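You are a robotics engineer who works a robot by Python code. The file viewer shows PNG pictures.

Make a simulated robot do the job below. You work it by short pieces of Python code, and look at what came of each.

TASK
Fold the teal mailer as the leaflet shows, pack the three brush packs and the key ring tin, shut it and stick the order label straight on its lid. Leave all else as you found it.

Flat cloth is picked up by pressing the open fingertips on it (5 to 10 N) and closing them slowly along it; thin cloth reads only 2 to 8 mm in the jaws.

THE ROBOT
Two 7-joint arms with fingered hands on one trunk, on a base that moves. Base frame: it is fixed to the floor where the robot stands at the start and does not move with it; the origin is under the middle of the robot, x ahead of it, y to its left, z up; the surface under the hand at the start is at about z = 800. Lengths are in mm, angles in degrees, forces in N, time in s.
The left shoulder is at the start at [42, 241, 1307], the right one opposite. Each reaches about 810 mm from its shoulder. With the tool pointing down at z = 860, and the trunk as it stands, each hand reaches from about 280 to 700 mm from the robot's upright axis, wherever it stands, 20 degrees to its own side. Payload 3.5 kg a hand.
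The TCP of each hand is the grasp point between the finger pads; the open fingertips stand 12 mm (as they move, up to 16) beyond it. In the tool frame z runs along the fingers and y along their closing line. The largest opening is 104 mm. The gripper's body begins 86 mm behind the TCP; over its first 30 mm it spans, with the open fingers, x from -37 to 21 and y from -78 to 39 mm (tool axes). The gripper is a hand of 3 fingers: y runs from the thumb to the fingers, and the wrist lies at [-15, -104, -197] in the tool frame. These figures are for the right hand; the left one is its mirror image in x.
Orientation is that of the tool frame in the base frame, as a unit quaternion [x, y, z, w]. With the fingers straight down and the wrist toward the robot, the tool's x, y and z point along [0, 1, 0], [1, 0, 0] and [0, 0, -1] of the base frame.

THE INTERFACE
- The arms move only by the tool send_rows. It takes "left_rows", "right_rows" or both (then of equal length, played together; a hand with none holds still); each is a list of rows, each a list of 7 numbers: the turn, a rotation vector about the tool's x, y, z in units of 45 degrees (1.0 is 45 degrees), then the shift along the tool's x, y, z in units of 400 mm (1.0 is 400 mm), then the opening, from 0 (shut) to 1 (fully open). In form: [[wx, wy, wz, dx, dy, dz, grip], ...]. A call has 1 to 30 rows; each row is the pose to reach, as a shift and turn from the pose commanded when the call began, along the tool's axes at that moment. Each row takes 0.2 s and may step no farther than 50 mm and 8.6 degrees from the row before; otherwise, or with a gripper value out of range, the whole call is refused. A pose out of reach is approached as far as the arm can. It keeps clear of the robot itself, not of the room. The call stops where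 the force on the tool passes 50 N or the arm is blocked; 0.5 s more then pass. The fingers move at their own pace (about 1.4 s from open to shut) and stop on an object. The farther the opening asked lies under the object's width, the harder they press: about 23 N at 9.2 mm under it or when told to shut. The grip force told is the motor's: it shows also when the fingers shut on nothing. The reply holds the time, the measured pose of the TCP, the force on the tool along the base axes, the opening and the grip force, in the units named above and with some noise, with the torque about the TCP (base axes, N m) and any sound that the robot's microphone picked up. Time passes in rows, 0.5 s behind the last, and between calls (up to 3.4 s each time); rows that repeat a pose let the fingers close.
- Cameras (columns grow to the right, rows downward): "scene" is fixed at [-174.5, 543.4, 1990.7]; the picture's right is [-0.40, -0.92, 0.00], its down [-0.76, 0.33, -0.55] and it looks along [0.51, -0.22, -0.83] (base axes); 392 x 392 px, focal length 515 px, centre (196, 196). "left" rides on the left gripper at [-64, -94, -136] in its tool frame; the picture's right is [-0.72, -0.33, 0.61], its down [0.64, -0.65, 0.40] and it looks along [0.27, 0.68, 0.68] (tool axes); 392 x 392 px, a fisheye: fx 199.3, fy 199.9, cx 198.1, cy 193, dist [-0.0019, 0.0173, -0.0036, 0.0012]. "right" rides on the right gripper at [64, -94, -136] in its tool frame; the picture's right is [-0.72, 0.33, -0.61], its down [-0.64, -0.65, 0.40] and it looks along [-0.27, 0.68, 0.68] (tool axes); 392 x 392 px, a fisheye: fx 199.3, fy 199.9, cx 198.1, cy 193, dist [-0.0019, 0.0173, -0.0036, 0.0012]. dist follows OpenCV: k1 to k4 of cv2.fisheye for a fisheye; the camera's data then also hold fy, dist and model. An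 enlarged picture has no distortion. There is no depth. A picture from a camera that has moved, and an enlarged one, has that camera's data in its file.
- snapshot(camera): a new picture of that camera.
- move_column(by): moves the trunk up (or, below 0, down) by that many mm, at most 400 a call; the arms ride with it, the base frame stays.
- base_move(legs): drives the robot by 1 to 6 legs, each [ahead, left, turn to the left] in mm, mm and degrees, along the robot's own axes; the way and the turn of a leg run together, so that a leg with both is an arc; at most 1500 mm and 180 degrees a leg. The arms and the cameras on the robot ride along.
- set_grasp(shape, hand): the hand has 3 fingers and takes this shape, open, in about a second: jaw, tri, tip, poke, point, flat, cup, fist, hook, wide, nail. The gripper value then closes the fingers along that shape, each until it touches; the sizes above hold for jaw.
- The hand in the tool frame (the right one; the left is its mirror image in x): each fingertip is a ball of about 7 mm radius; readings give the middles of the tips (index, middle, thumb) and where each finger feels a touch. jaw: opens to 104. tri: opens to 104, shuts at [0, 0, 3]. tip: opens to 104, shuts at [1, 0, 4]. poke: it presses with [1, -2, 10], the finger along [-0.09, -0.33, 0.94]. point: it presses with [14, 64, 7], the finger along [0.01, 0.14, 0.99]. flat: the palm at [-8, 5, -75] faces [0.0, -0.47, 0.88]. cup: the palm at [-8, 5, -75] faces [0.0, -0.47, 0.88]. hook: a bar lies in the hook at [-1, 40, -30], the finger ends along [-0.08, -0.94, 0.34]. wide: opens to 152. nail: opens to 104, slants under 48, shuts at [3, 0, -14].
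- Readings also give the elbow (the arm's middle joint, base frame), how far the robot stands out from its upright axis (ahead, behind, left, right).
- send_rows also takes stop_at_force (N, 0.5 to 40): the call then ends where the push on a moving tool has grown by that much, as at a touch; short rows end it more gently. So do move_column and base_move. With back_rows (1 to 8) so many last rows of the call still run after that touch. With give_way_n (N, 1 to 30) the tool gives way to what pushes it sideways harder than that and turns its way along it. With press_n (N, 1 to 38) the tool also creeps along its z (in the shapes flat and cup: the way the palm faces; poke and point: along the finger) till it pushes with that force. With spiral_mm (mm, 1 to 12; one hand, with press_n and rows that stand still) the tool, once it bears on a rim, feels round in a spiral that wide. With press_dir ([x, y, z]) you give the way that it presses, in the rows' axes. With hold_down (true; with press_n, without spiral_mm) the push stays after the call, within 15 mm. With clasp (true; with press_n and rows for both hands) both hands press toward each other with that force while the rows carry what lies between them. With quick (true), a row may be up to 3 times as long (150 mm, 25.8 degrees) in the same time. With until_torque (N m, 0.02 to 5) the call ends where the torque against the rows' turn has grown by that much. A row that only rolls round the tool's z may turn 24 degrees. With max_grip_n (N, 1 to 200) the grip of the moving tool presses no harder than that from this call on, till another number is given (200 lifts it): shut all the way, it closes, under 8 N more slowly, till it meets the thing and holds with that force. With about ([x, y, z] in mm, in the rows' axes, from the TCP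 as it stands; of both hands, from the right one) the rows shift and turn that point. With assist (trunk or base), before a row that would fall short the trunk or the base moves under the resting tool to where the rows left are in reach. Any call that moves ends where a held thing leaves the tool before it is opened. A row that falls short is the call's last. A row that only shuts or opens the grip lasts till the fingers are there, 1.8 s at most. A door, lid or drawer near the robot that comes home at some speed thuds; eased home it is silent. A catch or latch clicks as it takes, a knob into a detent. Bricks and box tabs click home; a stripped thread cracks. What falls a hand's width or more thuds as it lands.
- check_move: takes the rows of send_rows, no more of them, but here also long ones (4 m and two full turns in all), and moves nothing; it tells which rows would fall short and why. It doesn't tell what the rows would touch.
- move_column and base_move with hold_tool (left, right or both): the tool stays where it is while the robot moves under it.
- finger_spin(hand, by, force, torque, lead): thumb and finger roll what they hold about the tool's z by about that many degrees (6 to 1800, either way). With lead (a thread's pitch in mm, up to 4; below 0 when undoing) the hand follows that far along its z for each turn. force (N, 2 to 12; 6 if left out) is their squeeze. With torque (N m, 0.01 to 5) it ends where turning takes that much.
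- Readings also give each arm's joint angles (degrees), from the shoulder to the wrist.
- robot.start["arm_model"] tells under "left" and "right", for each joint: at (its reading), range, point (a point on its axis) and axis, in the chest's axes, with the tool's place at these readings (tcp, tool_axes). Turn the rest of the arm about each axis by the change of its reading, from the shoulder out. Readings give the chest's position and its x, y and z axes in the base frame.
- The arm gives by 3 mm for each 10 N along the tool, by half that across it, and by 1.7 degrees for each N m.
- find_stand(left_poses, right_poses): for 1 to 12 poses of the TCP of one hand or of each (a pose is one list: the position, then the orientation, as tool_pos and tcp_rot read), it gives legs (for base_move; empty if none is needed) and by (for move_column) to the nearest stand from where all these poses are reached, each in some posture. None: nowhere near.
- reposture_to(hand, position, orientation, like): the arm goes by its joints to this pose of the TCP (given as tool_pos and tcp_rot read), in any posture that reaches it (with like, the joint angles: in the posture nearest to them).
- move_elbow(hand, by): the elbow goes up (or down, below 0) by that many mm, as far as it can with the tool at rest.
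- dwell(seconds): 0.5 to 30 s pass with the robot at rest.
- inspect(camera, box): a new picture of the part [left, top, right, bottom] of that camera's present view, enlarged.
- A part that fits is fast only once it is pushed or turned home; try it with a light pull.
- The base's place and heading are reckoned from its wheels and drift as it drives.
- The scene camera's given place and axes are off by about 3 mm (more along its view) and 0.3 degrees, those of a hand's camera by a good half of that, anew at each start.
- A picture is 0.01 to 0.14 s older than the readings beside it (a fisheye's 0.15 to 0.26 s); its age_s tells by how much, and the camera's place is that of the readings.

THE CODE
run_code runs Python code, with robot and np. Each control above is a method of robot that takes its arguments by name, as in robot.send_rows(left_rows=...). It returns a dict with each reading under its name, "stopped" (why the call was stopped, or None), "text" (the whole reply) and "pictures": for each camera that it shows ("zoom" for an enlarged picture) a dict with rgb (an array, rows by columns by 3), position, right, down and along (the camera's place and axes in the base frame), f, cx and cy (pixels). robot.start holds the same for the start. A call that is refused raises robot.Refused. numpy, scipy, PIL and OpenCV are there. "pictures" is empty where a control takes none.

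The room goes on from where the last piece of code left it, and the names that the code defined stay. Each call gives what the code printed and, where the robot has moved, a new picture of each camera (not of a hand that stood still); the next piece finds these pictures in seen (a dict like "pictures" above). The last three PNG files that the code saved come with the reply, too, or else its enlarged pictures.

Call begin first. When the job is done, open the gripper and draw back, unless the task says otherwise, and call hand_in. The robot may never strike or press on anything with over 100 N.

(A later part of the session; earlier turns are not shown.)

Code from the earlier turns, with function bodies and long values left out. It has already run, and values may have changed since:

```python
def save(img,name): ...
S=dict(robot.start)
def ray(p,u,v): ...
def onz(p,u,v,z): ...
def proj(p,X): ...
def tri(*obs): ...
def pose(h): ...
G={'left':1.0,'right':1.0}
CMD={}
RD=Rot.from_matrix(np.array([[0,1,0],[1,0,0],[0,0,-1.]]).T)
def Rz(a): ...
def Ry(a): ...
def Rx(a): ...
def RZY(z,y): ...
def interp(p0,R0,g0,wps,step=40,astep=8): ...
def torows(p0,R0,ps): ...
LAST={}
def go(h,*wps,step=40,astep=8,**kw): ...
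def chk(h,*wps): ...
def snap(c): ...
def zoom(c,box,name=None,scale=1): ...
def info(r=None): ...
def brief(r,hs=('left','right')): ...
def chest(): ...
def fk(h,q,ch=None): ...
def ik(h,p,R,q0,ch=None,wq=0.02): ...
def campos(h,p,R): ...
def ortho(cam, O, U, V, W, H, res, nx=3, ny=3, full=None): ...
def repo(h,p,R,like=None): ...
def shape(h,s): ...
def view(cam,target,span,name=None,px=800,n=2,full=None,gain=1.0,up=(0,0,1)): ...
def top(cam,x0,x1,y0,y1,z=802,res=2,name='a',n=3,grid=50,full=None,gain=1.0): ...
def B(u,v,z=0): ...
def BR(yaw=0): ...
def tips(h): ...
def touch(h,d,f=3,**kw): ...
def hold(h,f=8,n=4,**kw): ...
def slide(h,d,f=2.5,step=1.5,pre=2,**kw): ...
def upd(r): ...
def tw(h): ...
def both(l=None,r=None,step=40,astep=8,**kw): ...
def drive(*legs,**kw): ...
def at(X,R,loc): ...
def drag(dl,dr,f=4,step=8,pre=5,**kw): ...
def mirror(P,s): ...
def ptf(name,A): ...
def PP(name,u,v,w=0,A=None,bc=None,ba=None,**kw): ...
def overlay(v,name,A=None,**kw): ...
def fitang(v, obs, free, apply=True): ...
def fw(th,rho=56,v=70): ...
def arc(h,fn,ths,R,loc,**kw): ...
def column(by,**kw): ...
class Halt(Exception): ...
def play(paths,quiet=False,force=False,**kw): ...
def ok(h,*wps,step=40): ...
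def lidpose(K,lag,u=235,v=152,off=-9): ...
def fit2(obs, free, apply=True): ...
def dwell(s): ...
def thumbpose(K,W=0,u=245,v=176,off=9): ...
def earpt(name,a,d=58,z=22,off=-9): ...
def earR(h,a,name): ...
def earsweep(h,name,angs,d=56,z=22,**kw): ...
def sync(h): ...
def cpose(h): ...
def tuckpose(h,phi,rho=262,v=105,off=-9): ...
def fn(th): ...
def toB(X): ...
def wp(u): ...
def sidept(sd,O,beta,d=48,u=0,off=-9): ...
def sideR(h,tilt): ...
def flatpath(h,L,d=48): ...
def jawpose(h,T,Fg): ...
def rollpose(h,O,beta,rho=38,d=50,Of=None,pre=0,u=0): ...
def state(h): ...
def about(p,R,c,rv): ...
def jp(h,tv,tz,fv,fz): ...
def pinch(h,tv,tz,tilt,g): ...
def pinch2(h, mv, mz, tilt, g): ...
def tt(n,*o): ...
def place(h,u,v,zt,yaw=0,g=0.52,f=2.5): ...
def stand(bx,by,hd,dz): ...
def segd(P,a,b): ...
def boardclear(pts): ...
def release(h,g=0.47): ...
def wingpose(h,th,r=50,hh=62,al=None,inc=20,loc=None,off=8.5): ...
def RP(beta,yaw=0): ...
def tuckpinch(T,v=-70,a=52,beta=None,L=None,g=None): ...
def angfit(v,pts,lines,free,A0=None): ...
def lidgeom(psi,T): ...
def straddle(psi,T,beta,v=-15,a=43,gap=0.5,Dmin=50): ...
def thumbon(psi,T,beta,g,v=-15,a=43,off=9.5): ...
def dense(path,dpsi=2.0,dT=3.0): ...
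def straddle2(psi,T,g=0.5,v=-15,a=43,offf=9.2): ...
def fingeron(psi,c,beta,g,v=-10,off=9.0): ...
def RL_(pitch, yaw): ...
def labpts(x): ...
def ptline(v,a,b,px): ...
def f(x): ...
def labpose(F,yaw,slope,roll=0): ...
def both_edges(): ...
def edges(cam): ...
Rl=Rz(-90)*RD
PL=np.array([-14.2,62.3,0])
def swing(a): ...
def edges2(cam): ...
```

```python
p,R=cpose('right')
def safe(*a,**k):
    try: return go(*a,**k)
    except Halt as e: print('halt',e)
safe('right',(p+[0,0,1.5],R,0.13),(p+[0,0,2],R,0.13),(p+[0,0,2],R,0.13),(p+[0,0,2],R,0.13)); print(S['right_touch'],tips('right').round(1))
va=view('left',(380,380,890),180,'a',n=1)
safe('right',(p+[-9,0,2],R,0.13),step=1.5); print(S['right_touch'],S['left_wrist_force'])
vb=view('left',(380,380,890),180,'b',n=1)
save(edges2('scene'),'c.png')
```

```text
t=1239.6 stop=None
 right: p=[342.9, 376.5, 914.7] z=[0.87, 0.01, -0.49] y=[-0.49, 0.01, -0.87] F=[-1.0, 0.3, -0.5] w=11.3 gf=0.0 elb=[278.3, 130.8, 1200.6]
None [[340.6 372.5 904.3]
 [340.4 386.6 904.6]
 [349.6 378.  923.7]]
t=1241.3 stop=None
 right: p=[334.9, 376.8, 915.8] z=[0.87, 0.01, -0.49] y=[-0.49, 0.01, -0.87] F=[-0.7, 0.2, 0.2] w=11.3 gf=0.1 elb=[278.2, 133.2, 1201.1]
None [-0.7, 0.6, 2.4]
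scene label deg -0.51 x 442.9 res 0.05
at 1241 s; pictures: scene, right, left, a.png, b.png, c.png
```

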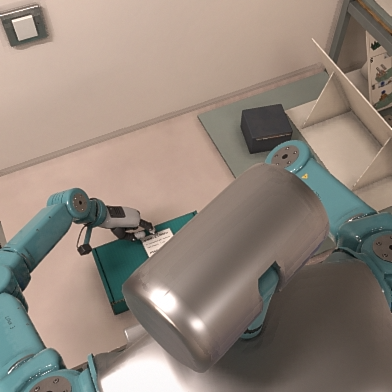

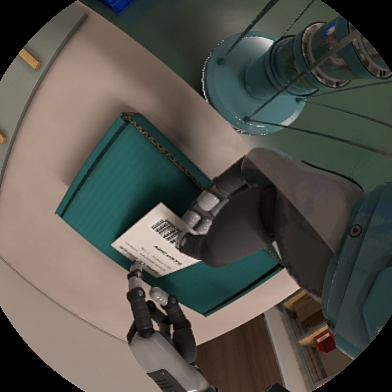

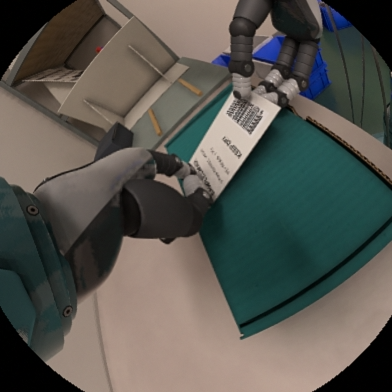

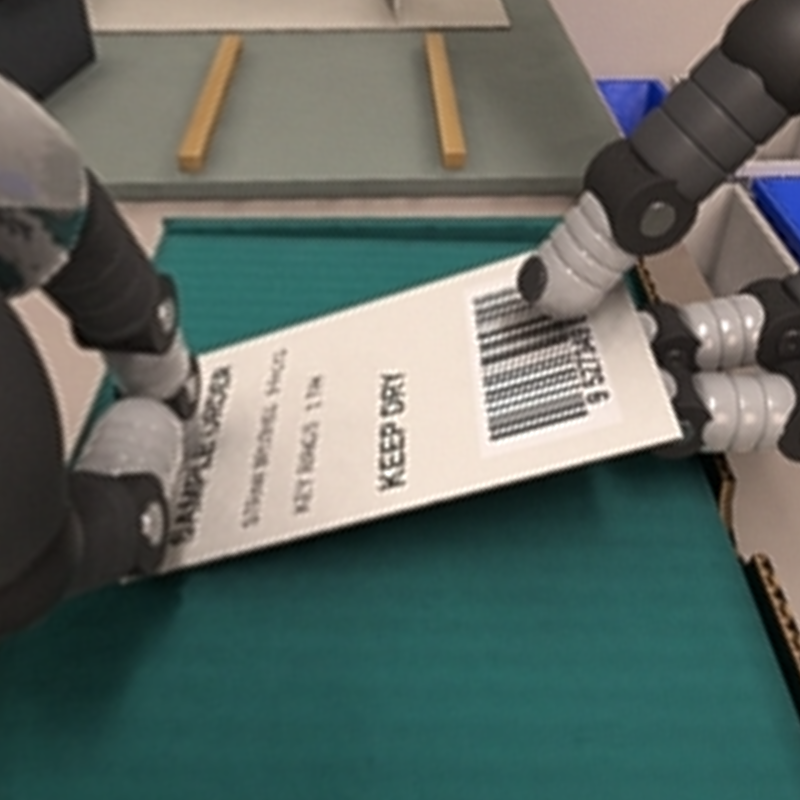

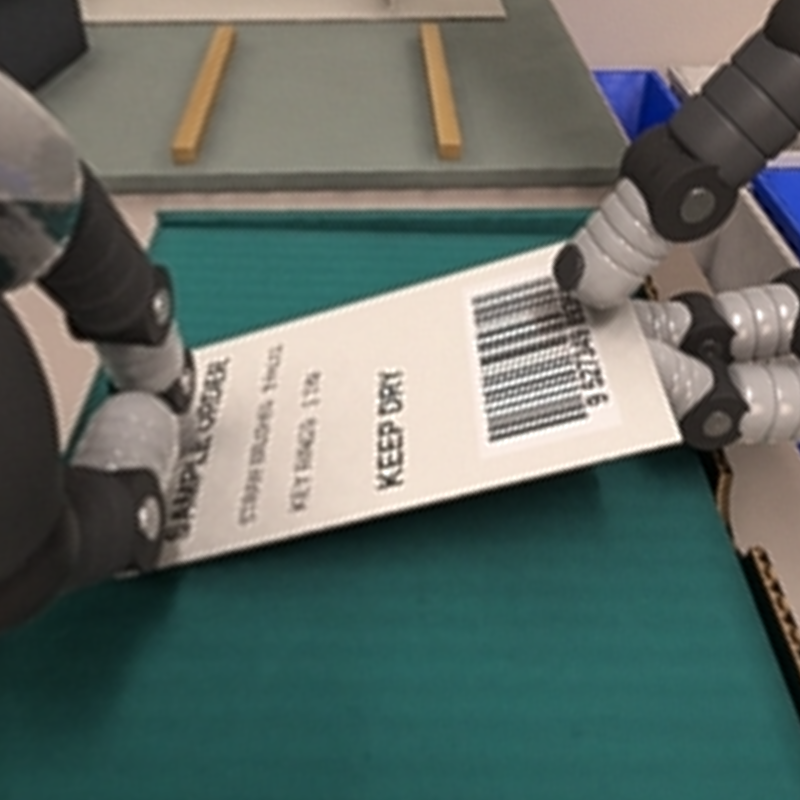

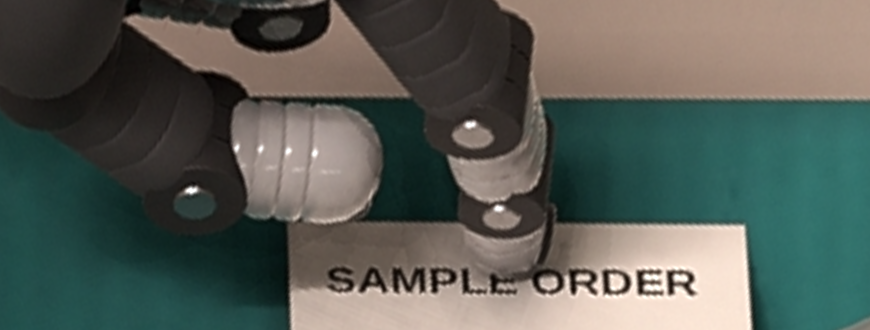

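```python
safe('right',(p+[-28,0,2],R,0.13),step=1.5); print(S['right_touch'],S['left_wrist_force'])
safe('right',(p+[-45,0,4],R,0.13),step=4); print(S['right_touch'],S['left_wrist_force'],tips('left')[0].round(1))
vb=view('left',(380,380,880),200,'b',n=1)
top('left',295,480,250,550,z=874.5,res=3.2,name='a',n=2)
save(edges2('scene'),'c.png')
```

```text
t=1244.4 stop=None
 right: p=[315.2, 376.0, 914.8] z=[0.87, 0.01, -0.49] y=[-0.49, 0.01, -0.87] F=[0.4, -0.3, -0.3] w=13.8 gf=0.1 elb=[273.6, 132.2, 1196.9]
None [0.3, 1.7, 2.4]
t=1245.8 stop=None
 right: p=[298.4, 376.4, 917.9] z=[0.87, 0.01, -0.49] y=[-0.49, 0.01, -0.87] F=[-0.3, 0.4, 0.3] w=13.8 gf=0.0 elb=[273.3, 140.9, 1190.5]
None [0.0, 0.1, 3.5] [433.9 378.2 881.5]
code204:14: RuntimeWarning: divide by zero encountered in scalar divide
  return x1-(va_+j-1+(th-col[j-1])/(col[j]-col[j-1]))/res
scene label deg nan x nan res nan
at 1246 s; pictures: scene, right, left, b.png, a.png, c.png
```

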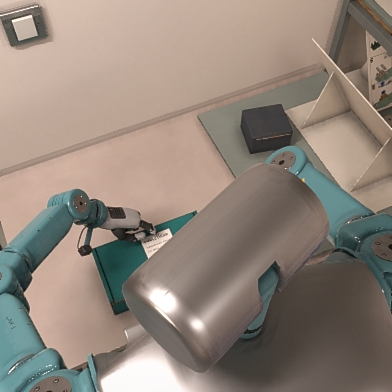

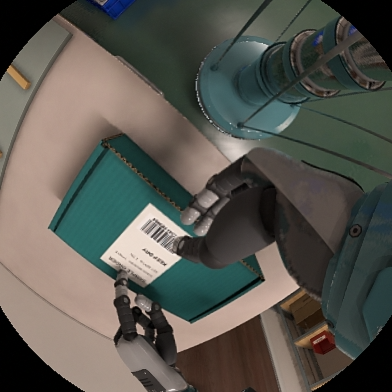

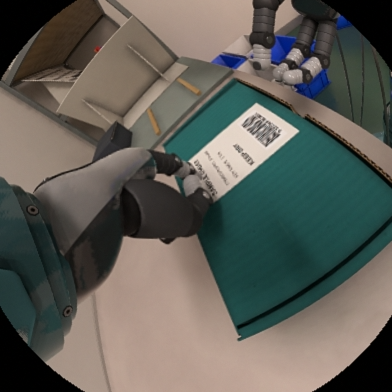

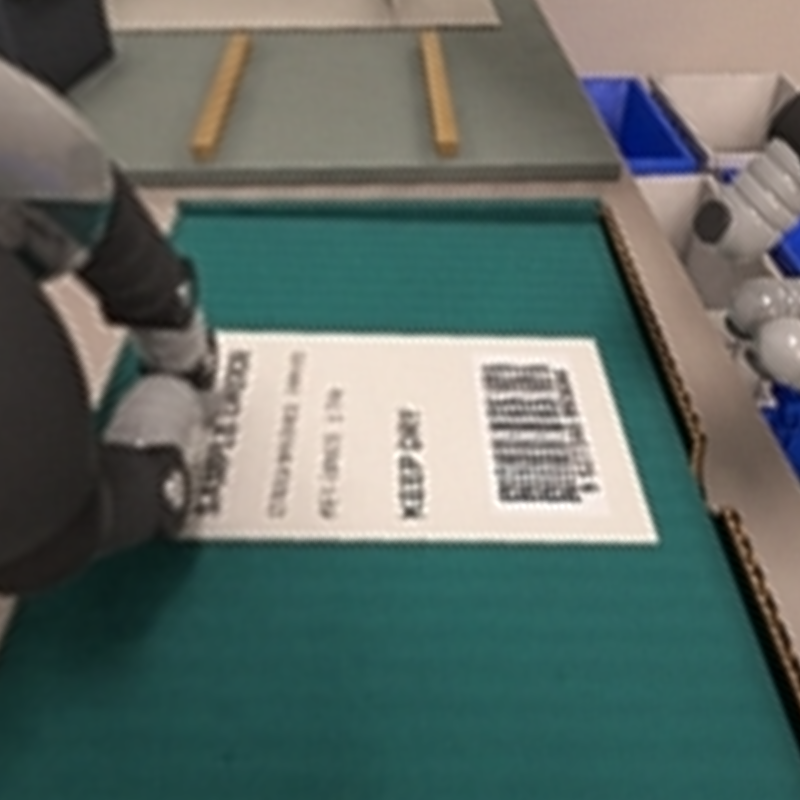

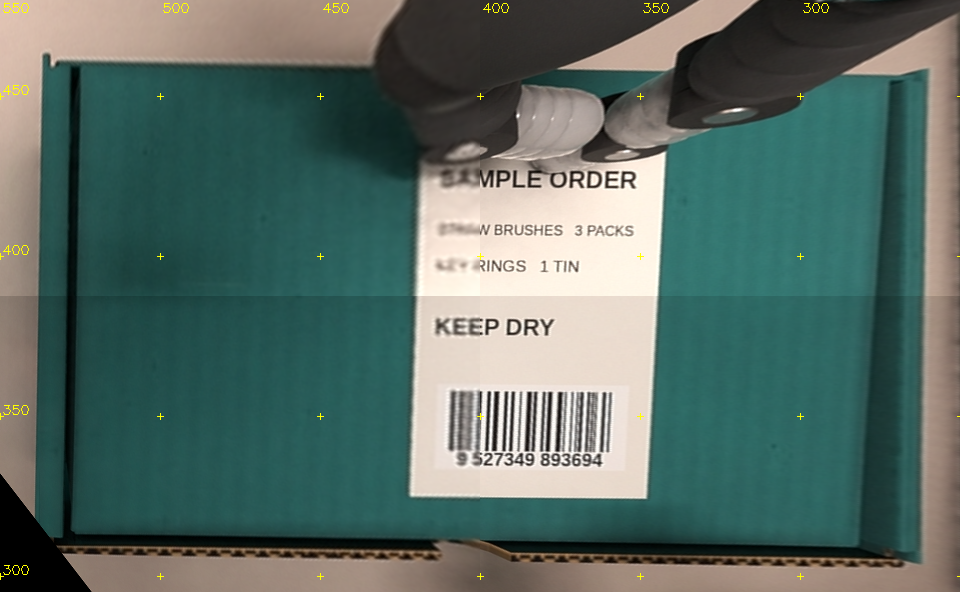

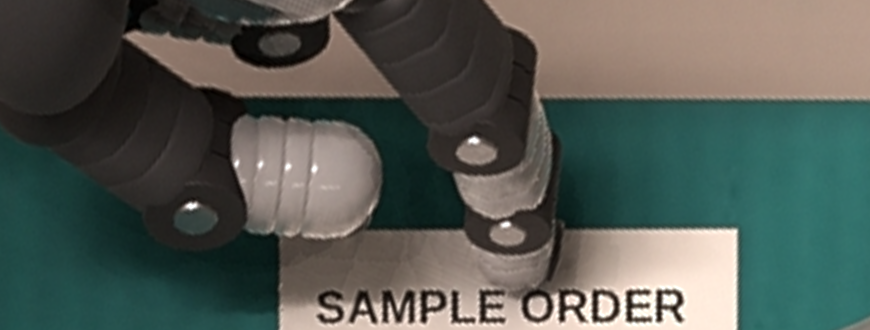

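```python
hold('left',10,n=8); print(tips('left')[0].round(1)); print([l for l in LAST['r']['text'].split('\n') if 'sound' in l or 'heard' in l])
p,R=cpose('right')
go('right',(p+[0,-30,30],R,0.3),((330,190,960),RL_(30,15)),step=25,quiet=True)
def lift(h,dz=10):
    p,R=pose(h); go(h,(p+[0,0,dz],Rl),step=4,quiet=True)
def dab(x,y,f=9,n=7):
    go('left',(at((x,y,890),Rl,PL),Rl),step=15,quiet=True)
    p,R=cpose('left'); go('left',(p+[0,0,-13],),step=4,stop_at_force=2,quiet=True)
    r=upd(robot.send_rows(left_rows=[[0,0,0,0,0,0,G['left']]]*n,press_n=f)); LAST['r']=r; CMD['left']=None
    print((x,y),tips('left')[0].round(1),S['left_wrist_force'],[l for l in r['text'].split('\n') if 'sound' in l or 'heard' in l])
    lift('left')
lift('left')
dab(384,383,12)
go('left',(at((430,470,930),Rl,PL),Rl),step=25,quiet=True)
top('left',295,480,250,550,z=874.5,res=3.2,name='a',n=2)
top('right',295,480,250,550,z=874.5,res=3.2,name='b',n=2)
```

```text
t=1247.9 stop=None
 left: p=[448.7, 442.1, 879.6] z=[-0.01, -0.02, -1.0] y=[-0.01, -1.0, 0.02] F=[-1.4, 1.3, 9.6] w=0.1 gf=0.0 elb=[262.8, 707.1, 1178.3]
[434.3 379.7 881.6]
[]
  >stopped in row 4 (left hand): the force on the tool changed by as much as was asked; the commanded pose now lies on the row's line, as far along as the tool got
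(384, 383) [385.  381.8 880.7] [-0.5, 4.6, 10.6] []
at 1258 s; pictures: scene, right, left, a.png, b.png
```

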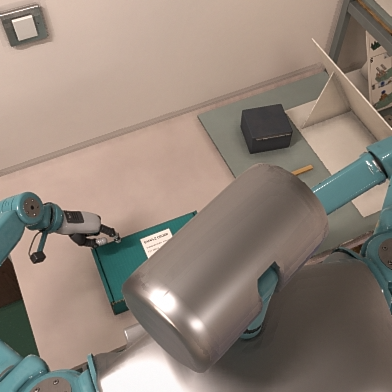

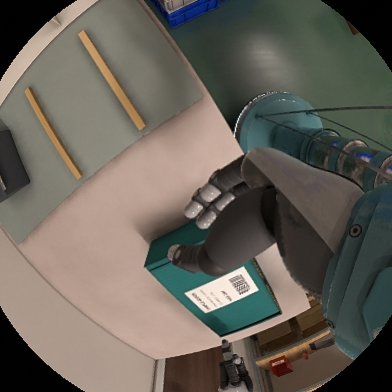

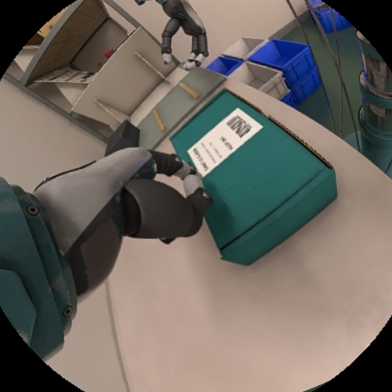

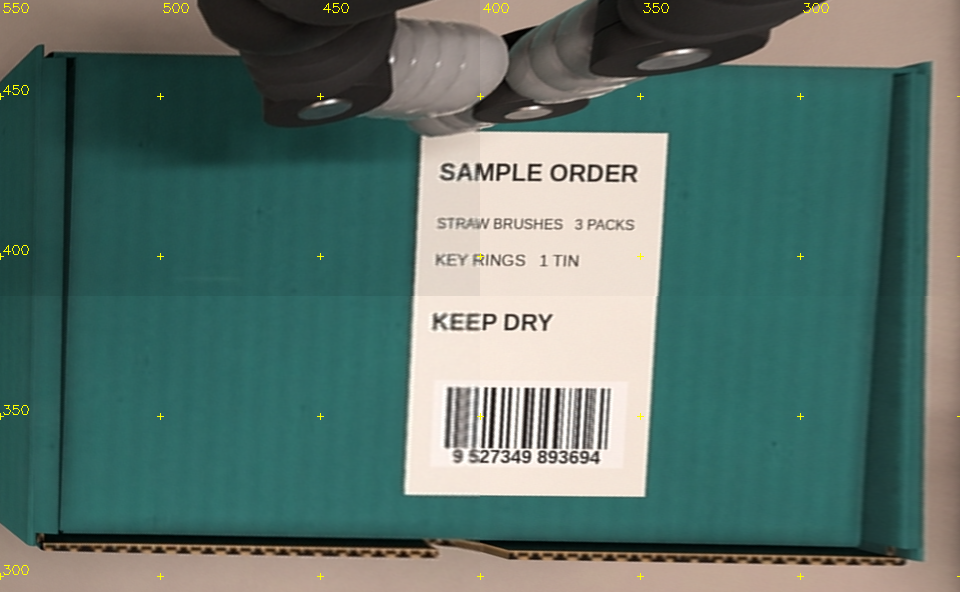

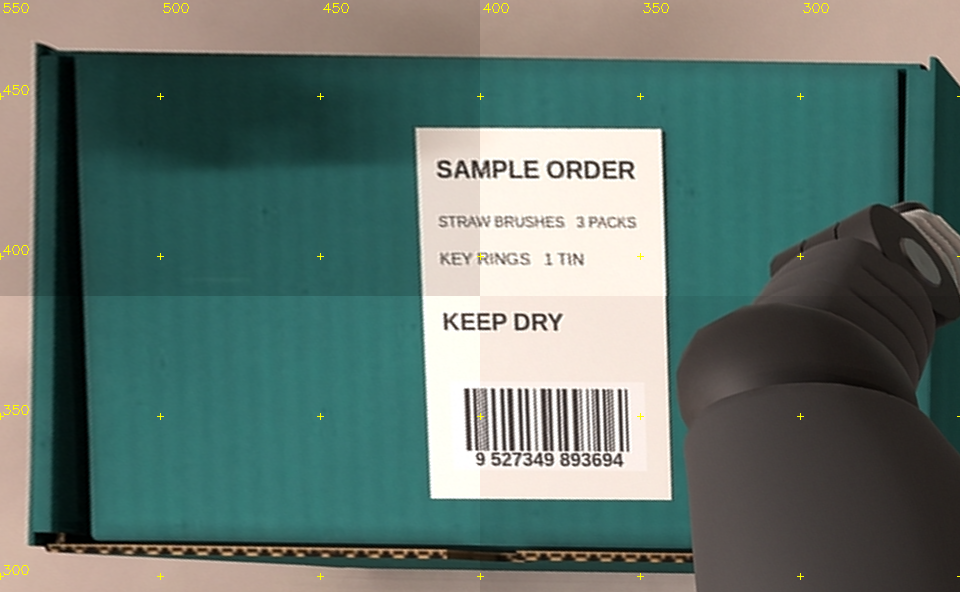

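```python
def dab(x,y,f=8,n=6):
    go('left',(at((x,y,890),Rl,PL),Rl),step=20,quiet=True)
    p,R=cpose('left'); r=upd(robot.send_rows(left_rows=torows(p,R,interp(p,R,1.0,[(p+[0,0,-17],)],4)),stop_at_force=2)); CMD['left']=None
    r=upd(robot.send_rows(left_rows=[[0,0,0,0,0,0,G['left']]]*n,press_n=f)); LAST['r']=r; CMD['left']=None
    print((x,y),tips('left')[0].round(1),S['left_wrist_force'],[l for l in r['text'].split('\n') if 'sound' in l or 'heard' in l])
    lift('left')
pts=[(408,383),(361,383),(337,383),(337,410),(361,410),(384,410),(408,410),(431,410),(431,356),(408,356),(384,356),(361,356),(337,356)]
for x,y in pts: dab(x,y)
go('left',(at((430,500,940),Rl,PL),Rl),step=25,quiet=True)
top('left',295,480,250,550,z=873,res=3.2,name='a',n=2)
top('right',295,480,250,550,z=873,res=3.2,name='b',n=2)
```

```text
(408, 383) [408.  383.8 881.7] [-0.9, 0.8, 5.9] []
(361, 383) [363.8 381.2 877.7] [-0.8, 3.6, 8.2] []
(337, 383) [337.6 381.4 878. ] [0.3, 2.2, 6.9] []
(337, 410) [337.2 408.8 877.8] [0.8, 1.7, 7.1] []
(361, 410) [360.9 408.  879.3] [-0.1, 0.8, 6.7] []
(384, 410) [384.2 408.6 879. ] [-0.5, 2.5, 7.8] []
(408, 410) [407.7 408.7 882.5] [0.1, 3.5, 7.1] []
(431, 410) [431.1 409.5 879.7] [-0.4, 2.3, 8.2] []
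(431, 356) [431.3 355.7 881.6] [-0.7, 2.0, 7.6] []
(408, 356) [409.1 353.1 880.1] [-1.2, 3.2, 6.7] []
(384, 356) [383.5 354.5 878.7] [-0.4, 3.5, 6.7] []
(361, 356) [361.5 356.7 878. ] [0.0, 2.3, 8.1] []
(337, 356) [338.7 355.3 877.7] [-0.2, 3.3, 7.1] []
at 1324 s; pictures: scene, left, a.png, b.png
```

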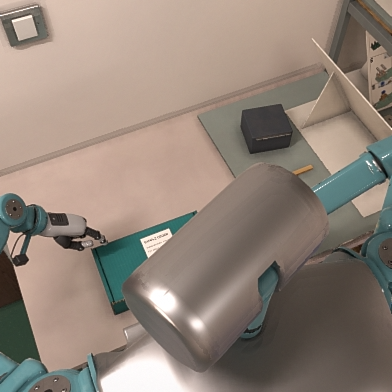

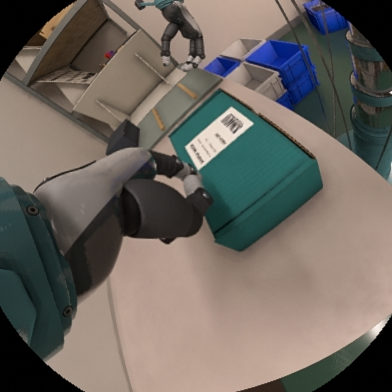

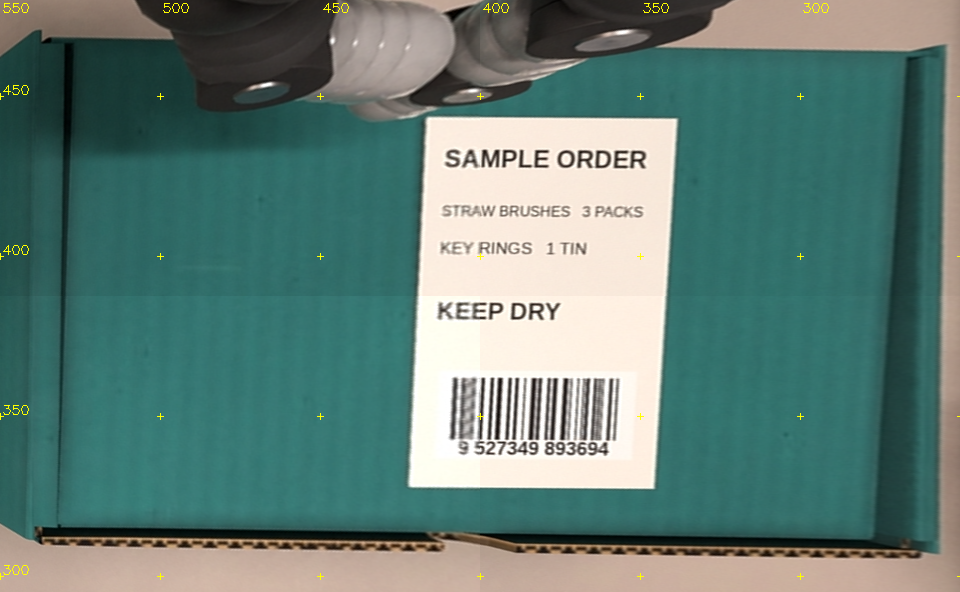

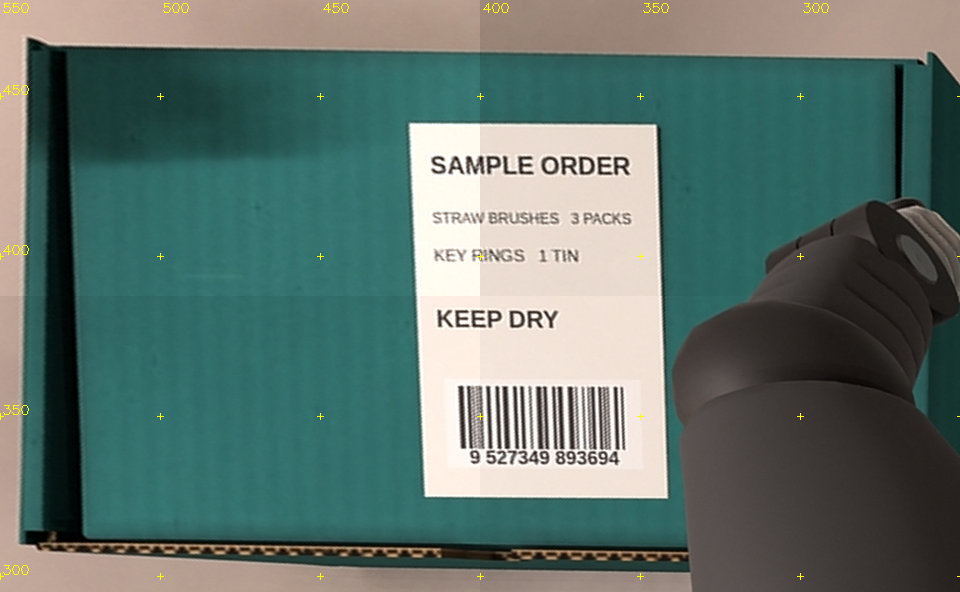

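```python
def gapnow(name):
    res=6; x0,x1,y0,y1=420,490,335,440
    im=top('scene',x0,x1,y0,y1,z=876,res=res,name=None,n=1,grid=0); r=im[:,:,0].astype(float); o=[]
    for y in np.arange(358,412,3.):
        u=int((y1-y)*res); col=r[:,u-4:u+5].mean(1); teal=np.percentile(col,10)
        th=(col[:20].mean()+teal)/2; i=np.argmax(col<th); a=i-1+(col[i-1]-th)/(col[i-1]-col[i])
        th=(col[i+20:].max()+teal)/2; j=np.argmax(col[i+20:]>th)+i+20; b=j-1+(th-col[j-1])/(col[j]-col[j-1])
        o.append((y,x1-a/res,x1-b/res))
    o=np.array(o); h=np.polyfit(o[:,0]-385,o[:,1],1); l=np.polyfit(o[:,0]-385,o[:,2],1)
    print(name,'hinge x',h[1].round(2),'gap',(h[1]-l[1]).round(2),'rel deg',np.degrees(h[0]-l[0]).round(2)); return im
a=gapnow('before')
go('left',(at((384,383,905),Rl,PL),Rl),(at((384,383,890),Rl,PL),Rl),step=25,quiet=True)
touch('left',(0,0,-14),1.8,quiet=True)
slide('left',(6,0,0),f=3,step=1,pre=4); print(tips('left')[0].round(1))
lift('left')
go('left',(at((430,500,940),Rl,PL),Rl),step=25,quiet=True)
b=gapnow('after'); save(np.hstack([a,b]),'a.png')
```

```text
before hinge x 463.85 gap 21.93 rel deg 0.58
  >stopped in row 3 (left hand): the force on the tool changed by as much as was asked; the commanded pose now lies on the row's line, as far along as the tool got
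t=1329.6 stop=None
 left: p=[403.6, 443.8, 879.0] z=[-0.01, -0.01, -1.0] y=[0.0, -1.0, 0.01] F=[-1.4, -0.2, 4.1] w=0.0 gf=0.0 elb=[235.2, 746.1, 1158.4]
[390.3 381.8 879.9]
after hinge x 463.85 gap 21.92 rel deg 0.59
at 1332 s; pictures: scene, left, a.png
```

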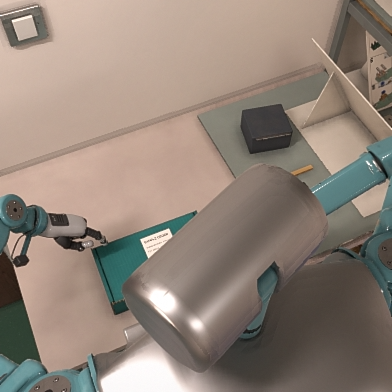

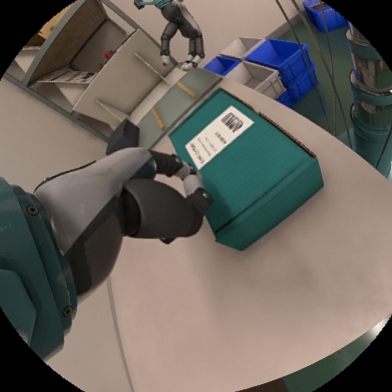

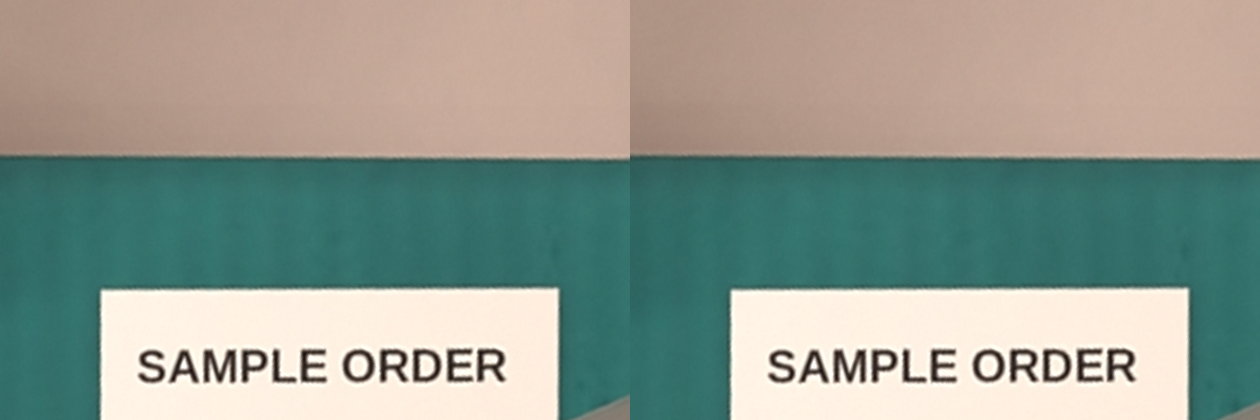

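```python
Rt=Rx(-17)*Rl; print(Rt.as_matrix()[:,2].round(2))
go('left',(at((384,383,910),Rt,PL),Rt),(at((384,383,892),Rt,PL),Rt),step=25,quiet=True)
vb=view('right',(384,400,885),140,'b',n=1)
touch('left',(0,0,-16),1.8,quiet=True); print(S['left_touch'],tips('left').round(1))
slide('left',(7,0,0),f=3,step=1,pre=4); print(tips('left')[0].round(1),S['left_touch'])
p,R=pose('left'); go('left',(p+[0,0,12],Rt),step=4,quiet=True)
go('left',(at((430,500,940),Rl,PL),Rl),step=25,quiet=True)
c=gapnow('after pad'); save(np.hstack([b,c]),'a.png')
```

```text
[ 0.  -0.3 -1. ]
  >stopped in row 4 (left hand): the force on the tool changed by as much as was asked; the commanded pose now lies on the row's line, as far along as the tool got
[[-14.4, 60.9, 5.3], None, None] [[385.2 384.2 879.4]
 [408.5 467.1 914.6]
 [382.4 421.8 896.3]]
t=1338.2 stop=None
 left: p=[403.8, 444.2, 862.2] z=[0.01, -0.29, -0.96] y=[-0.01, -0.96, 0.29] F=[-1.0, 0.6, 2.1] w=0.0 gf=0.1 elb=[205.3, 749.9, 1120.2]
[388.8 383.7 880.4] [[-14.8, 60.9, 4.7], None, None]
after pad hinge x 465.8 gap 21.93 rel deg 0.58
at 1341 s; pictures: scene, left, b.png, a.png
```

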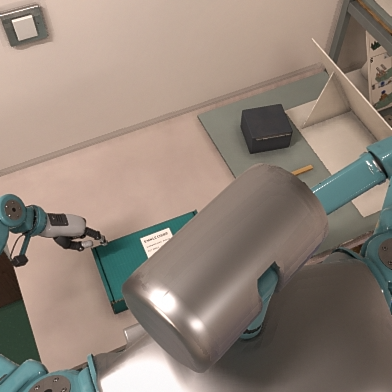

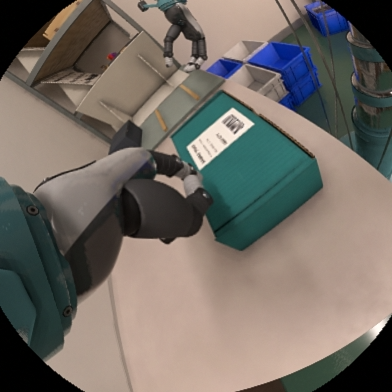

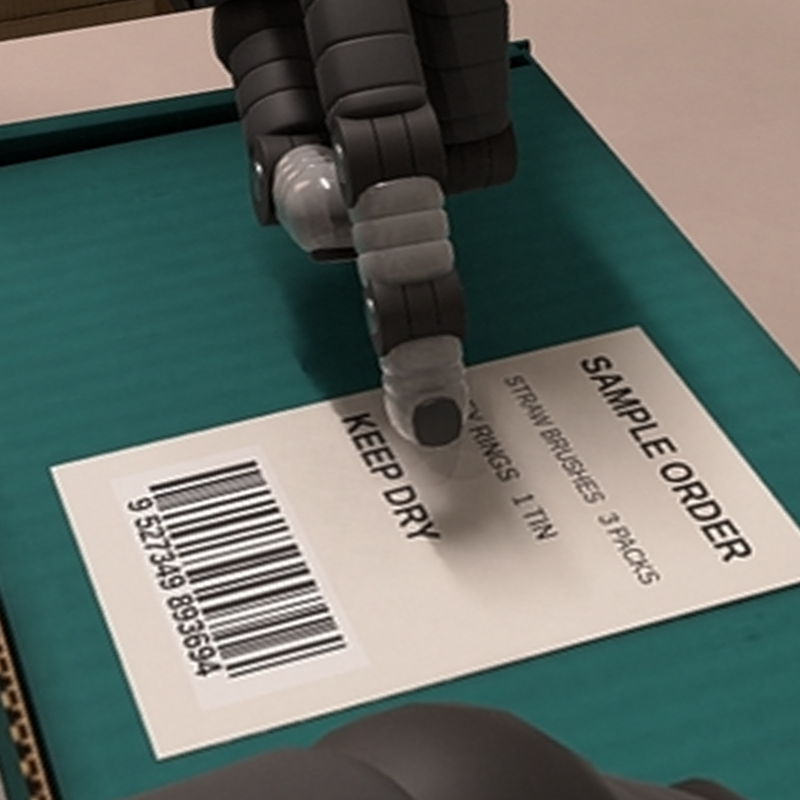

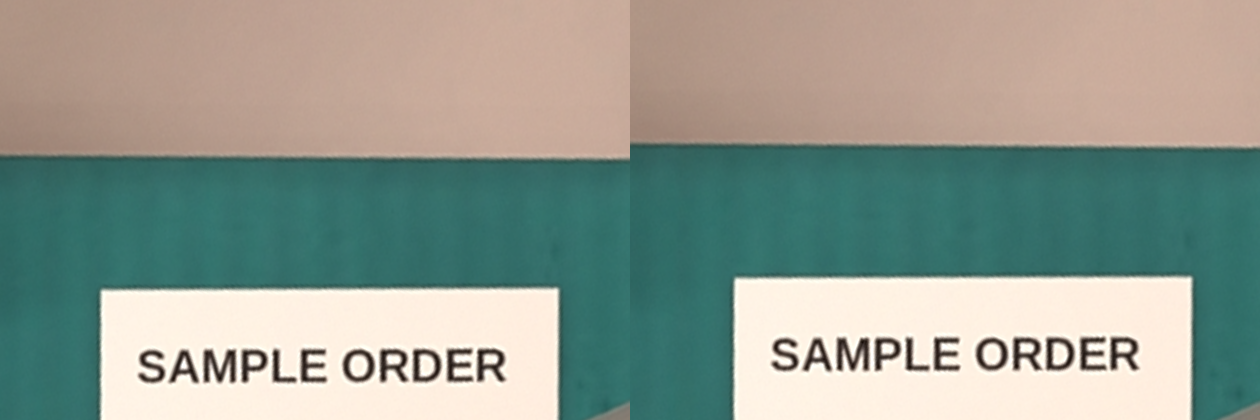

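```python
go('left',((400,700,980),Rz(-75)*RD),step=30,quiet=True)
shape('left','jaw')
go('right',((340,150,1010),RL_(35,10),1.0),step=25,quiet=True,max_grip_n=200)
dwell(20)
print(S['left_gripper_width'],S['right_gripper_width'],pose('left')[0],pose('right')[0])
gapnow('final')
v=view('right',B(0,0,60),380,'a')
v=view('left',B(0,-100,60),620,'b')
top('scene',200,880,-420,260,z=820,res=1.4,name='c')
```

```text
left jaw [[-5.5, 58.8, 3.3], [11.9, 48.9, 3.6], [-2.1, -52.8, 3.4]] 93.1
97.5 96.2 [400.4 700.6 979.1] [ 341.8  149.2 1009.9]
final hinge x 465.79 gap 21.92 rel deg 0.54
at 1367 s; pictures: scene, right, left, a.png, b.png, c.png
```

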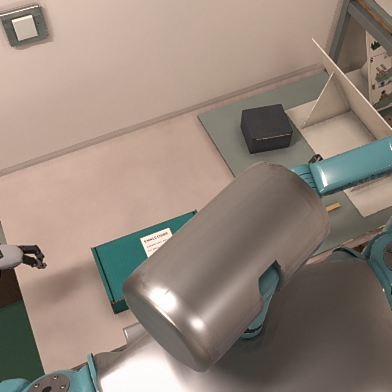

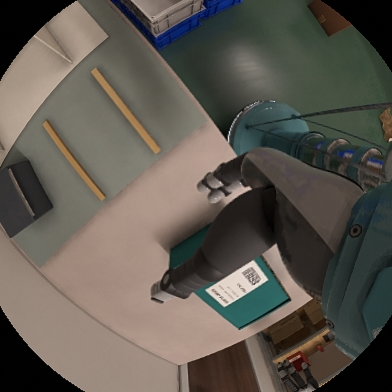

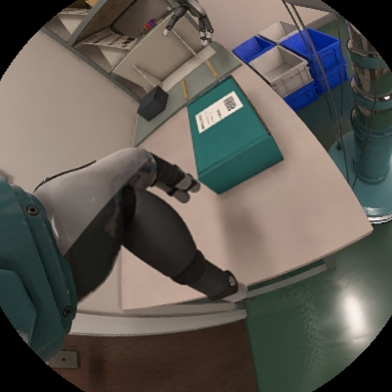

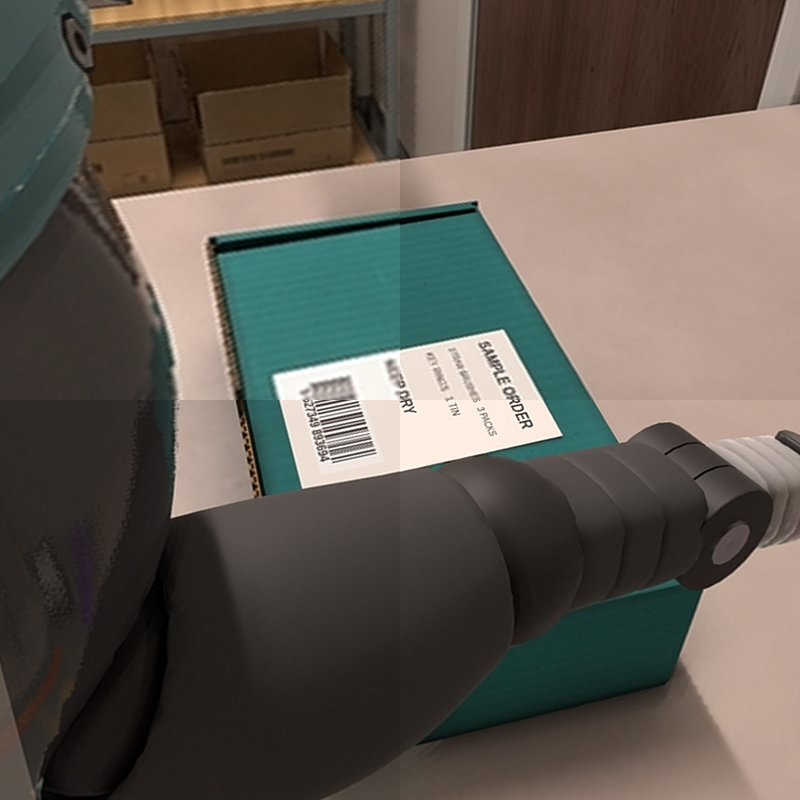

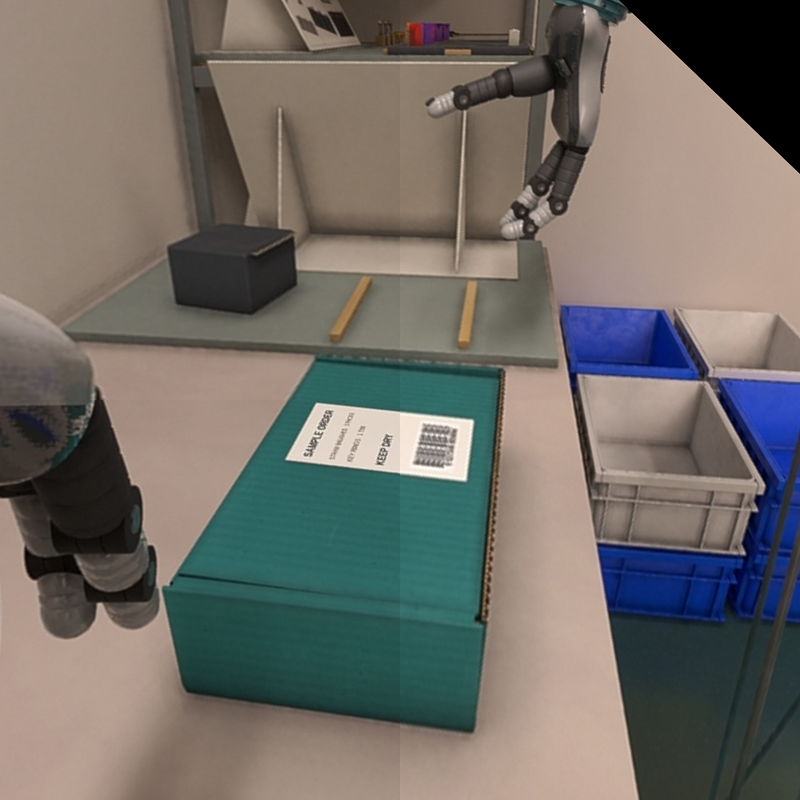

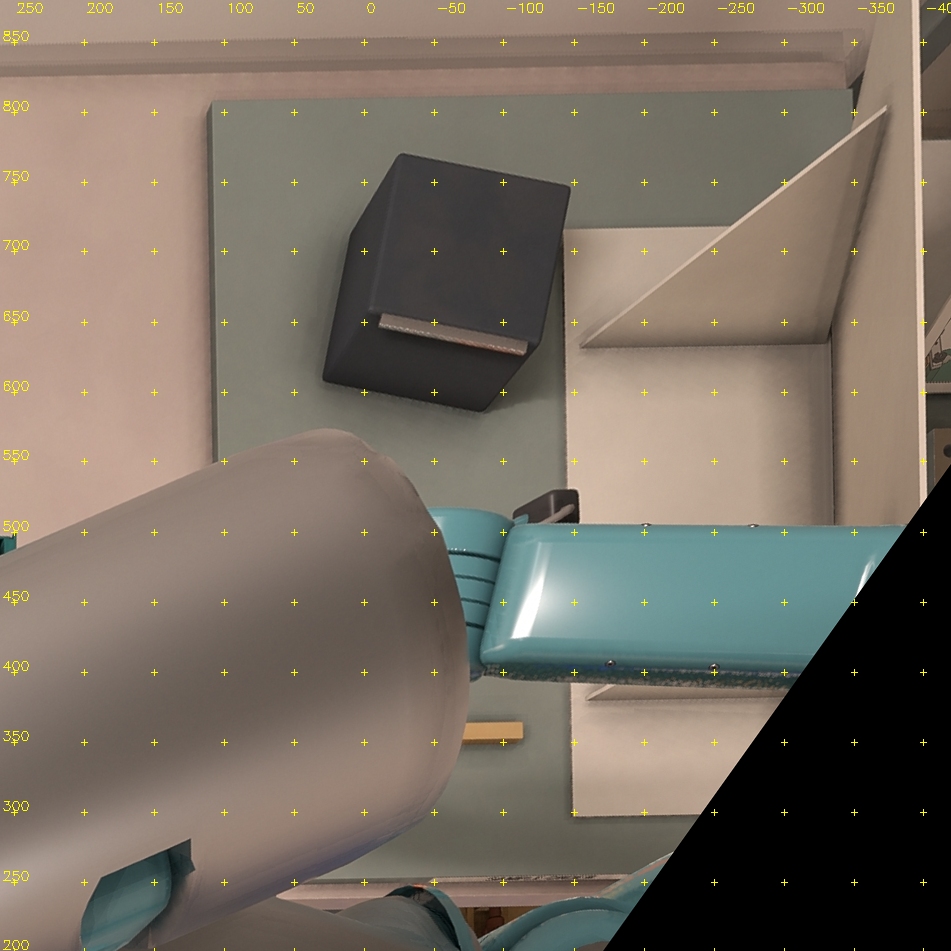

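Request:
hand_in()

```text
Handed in.
```

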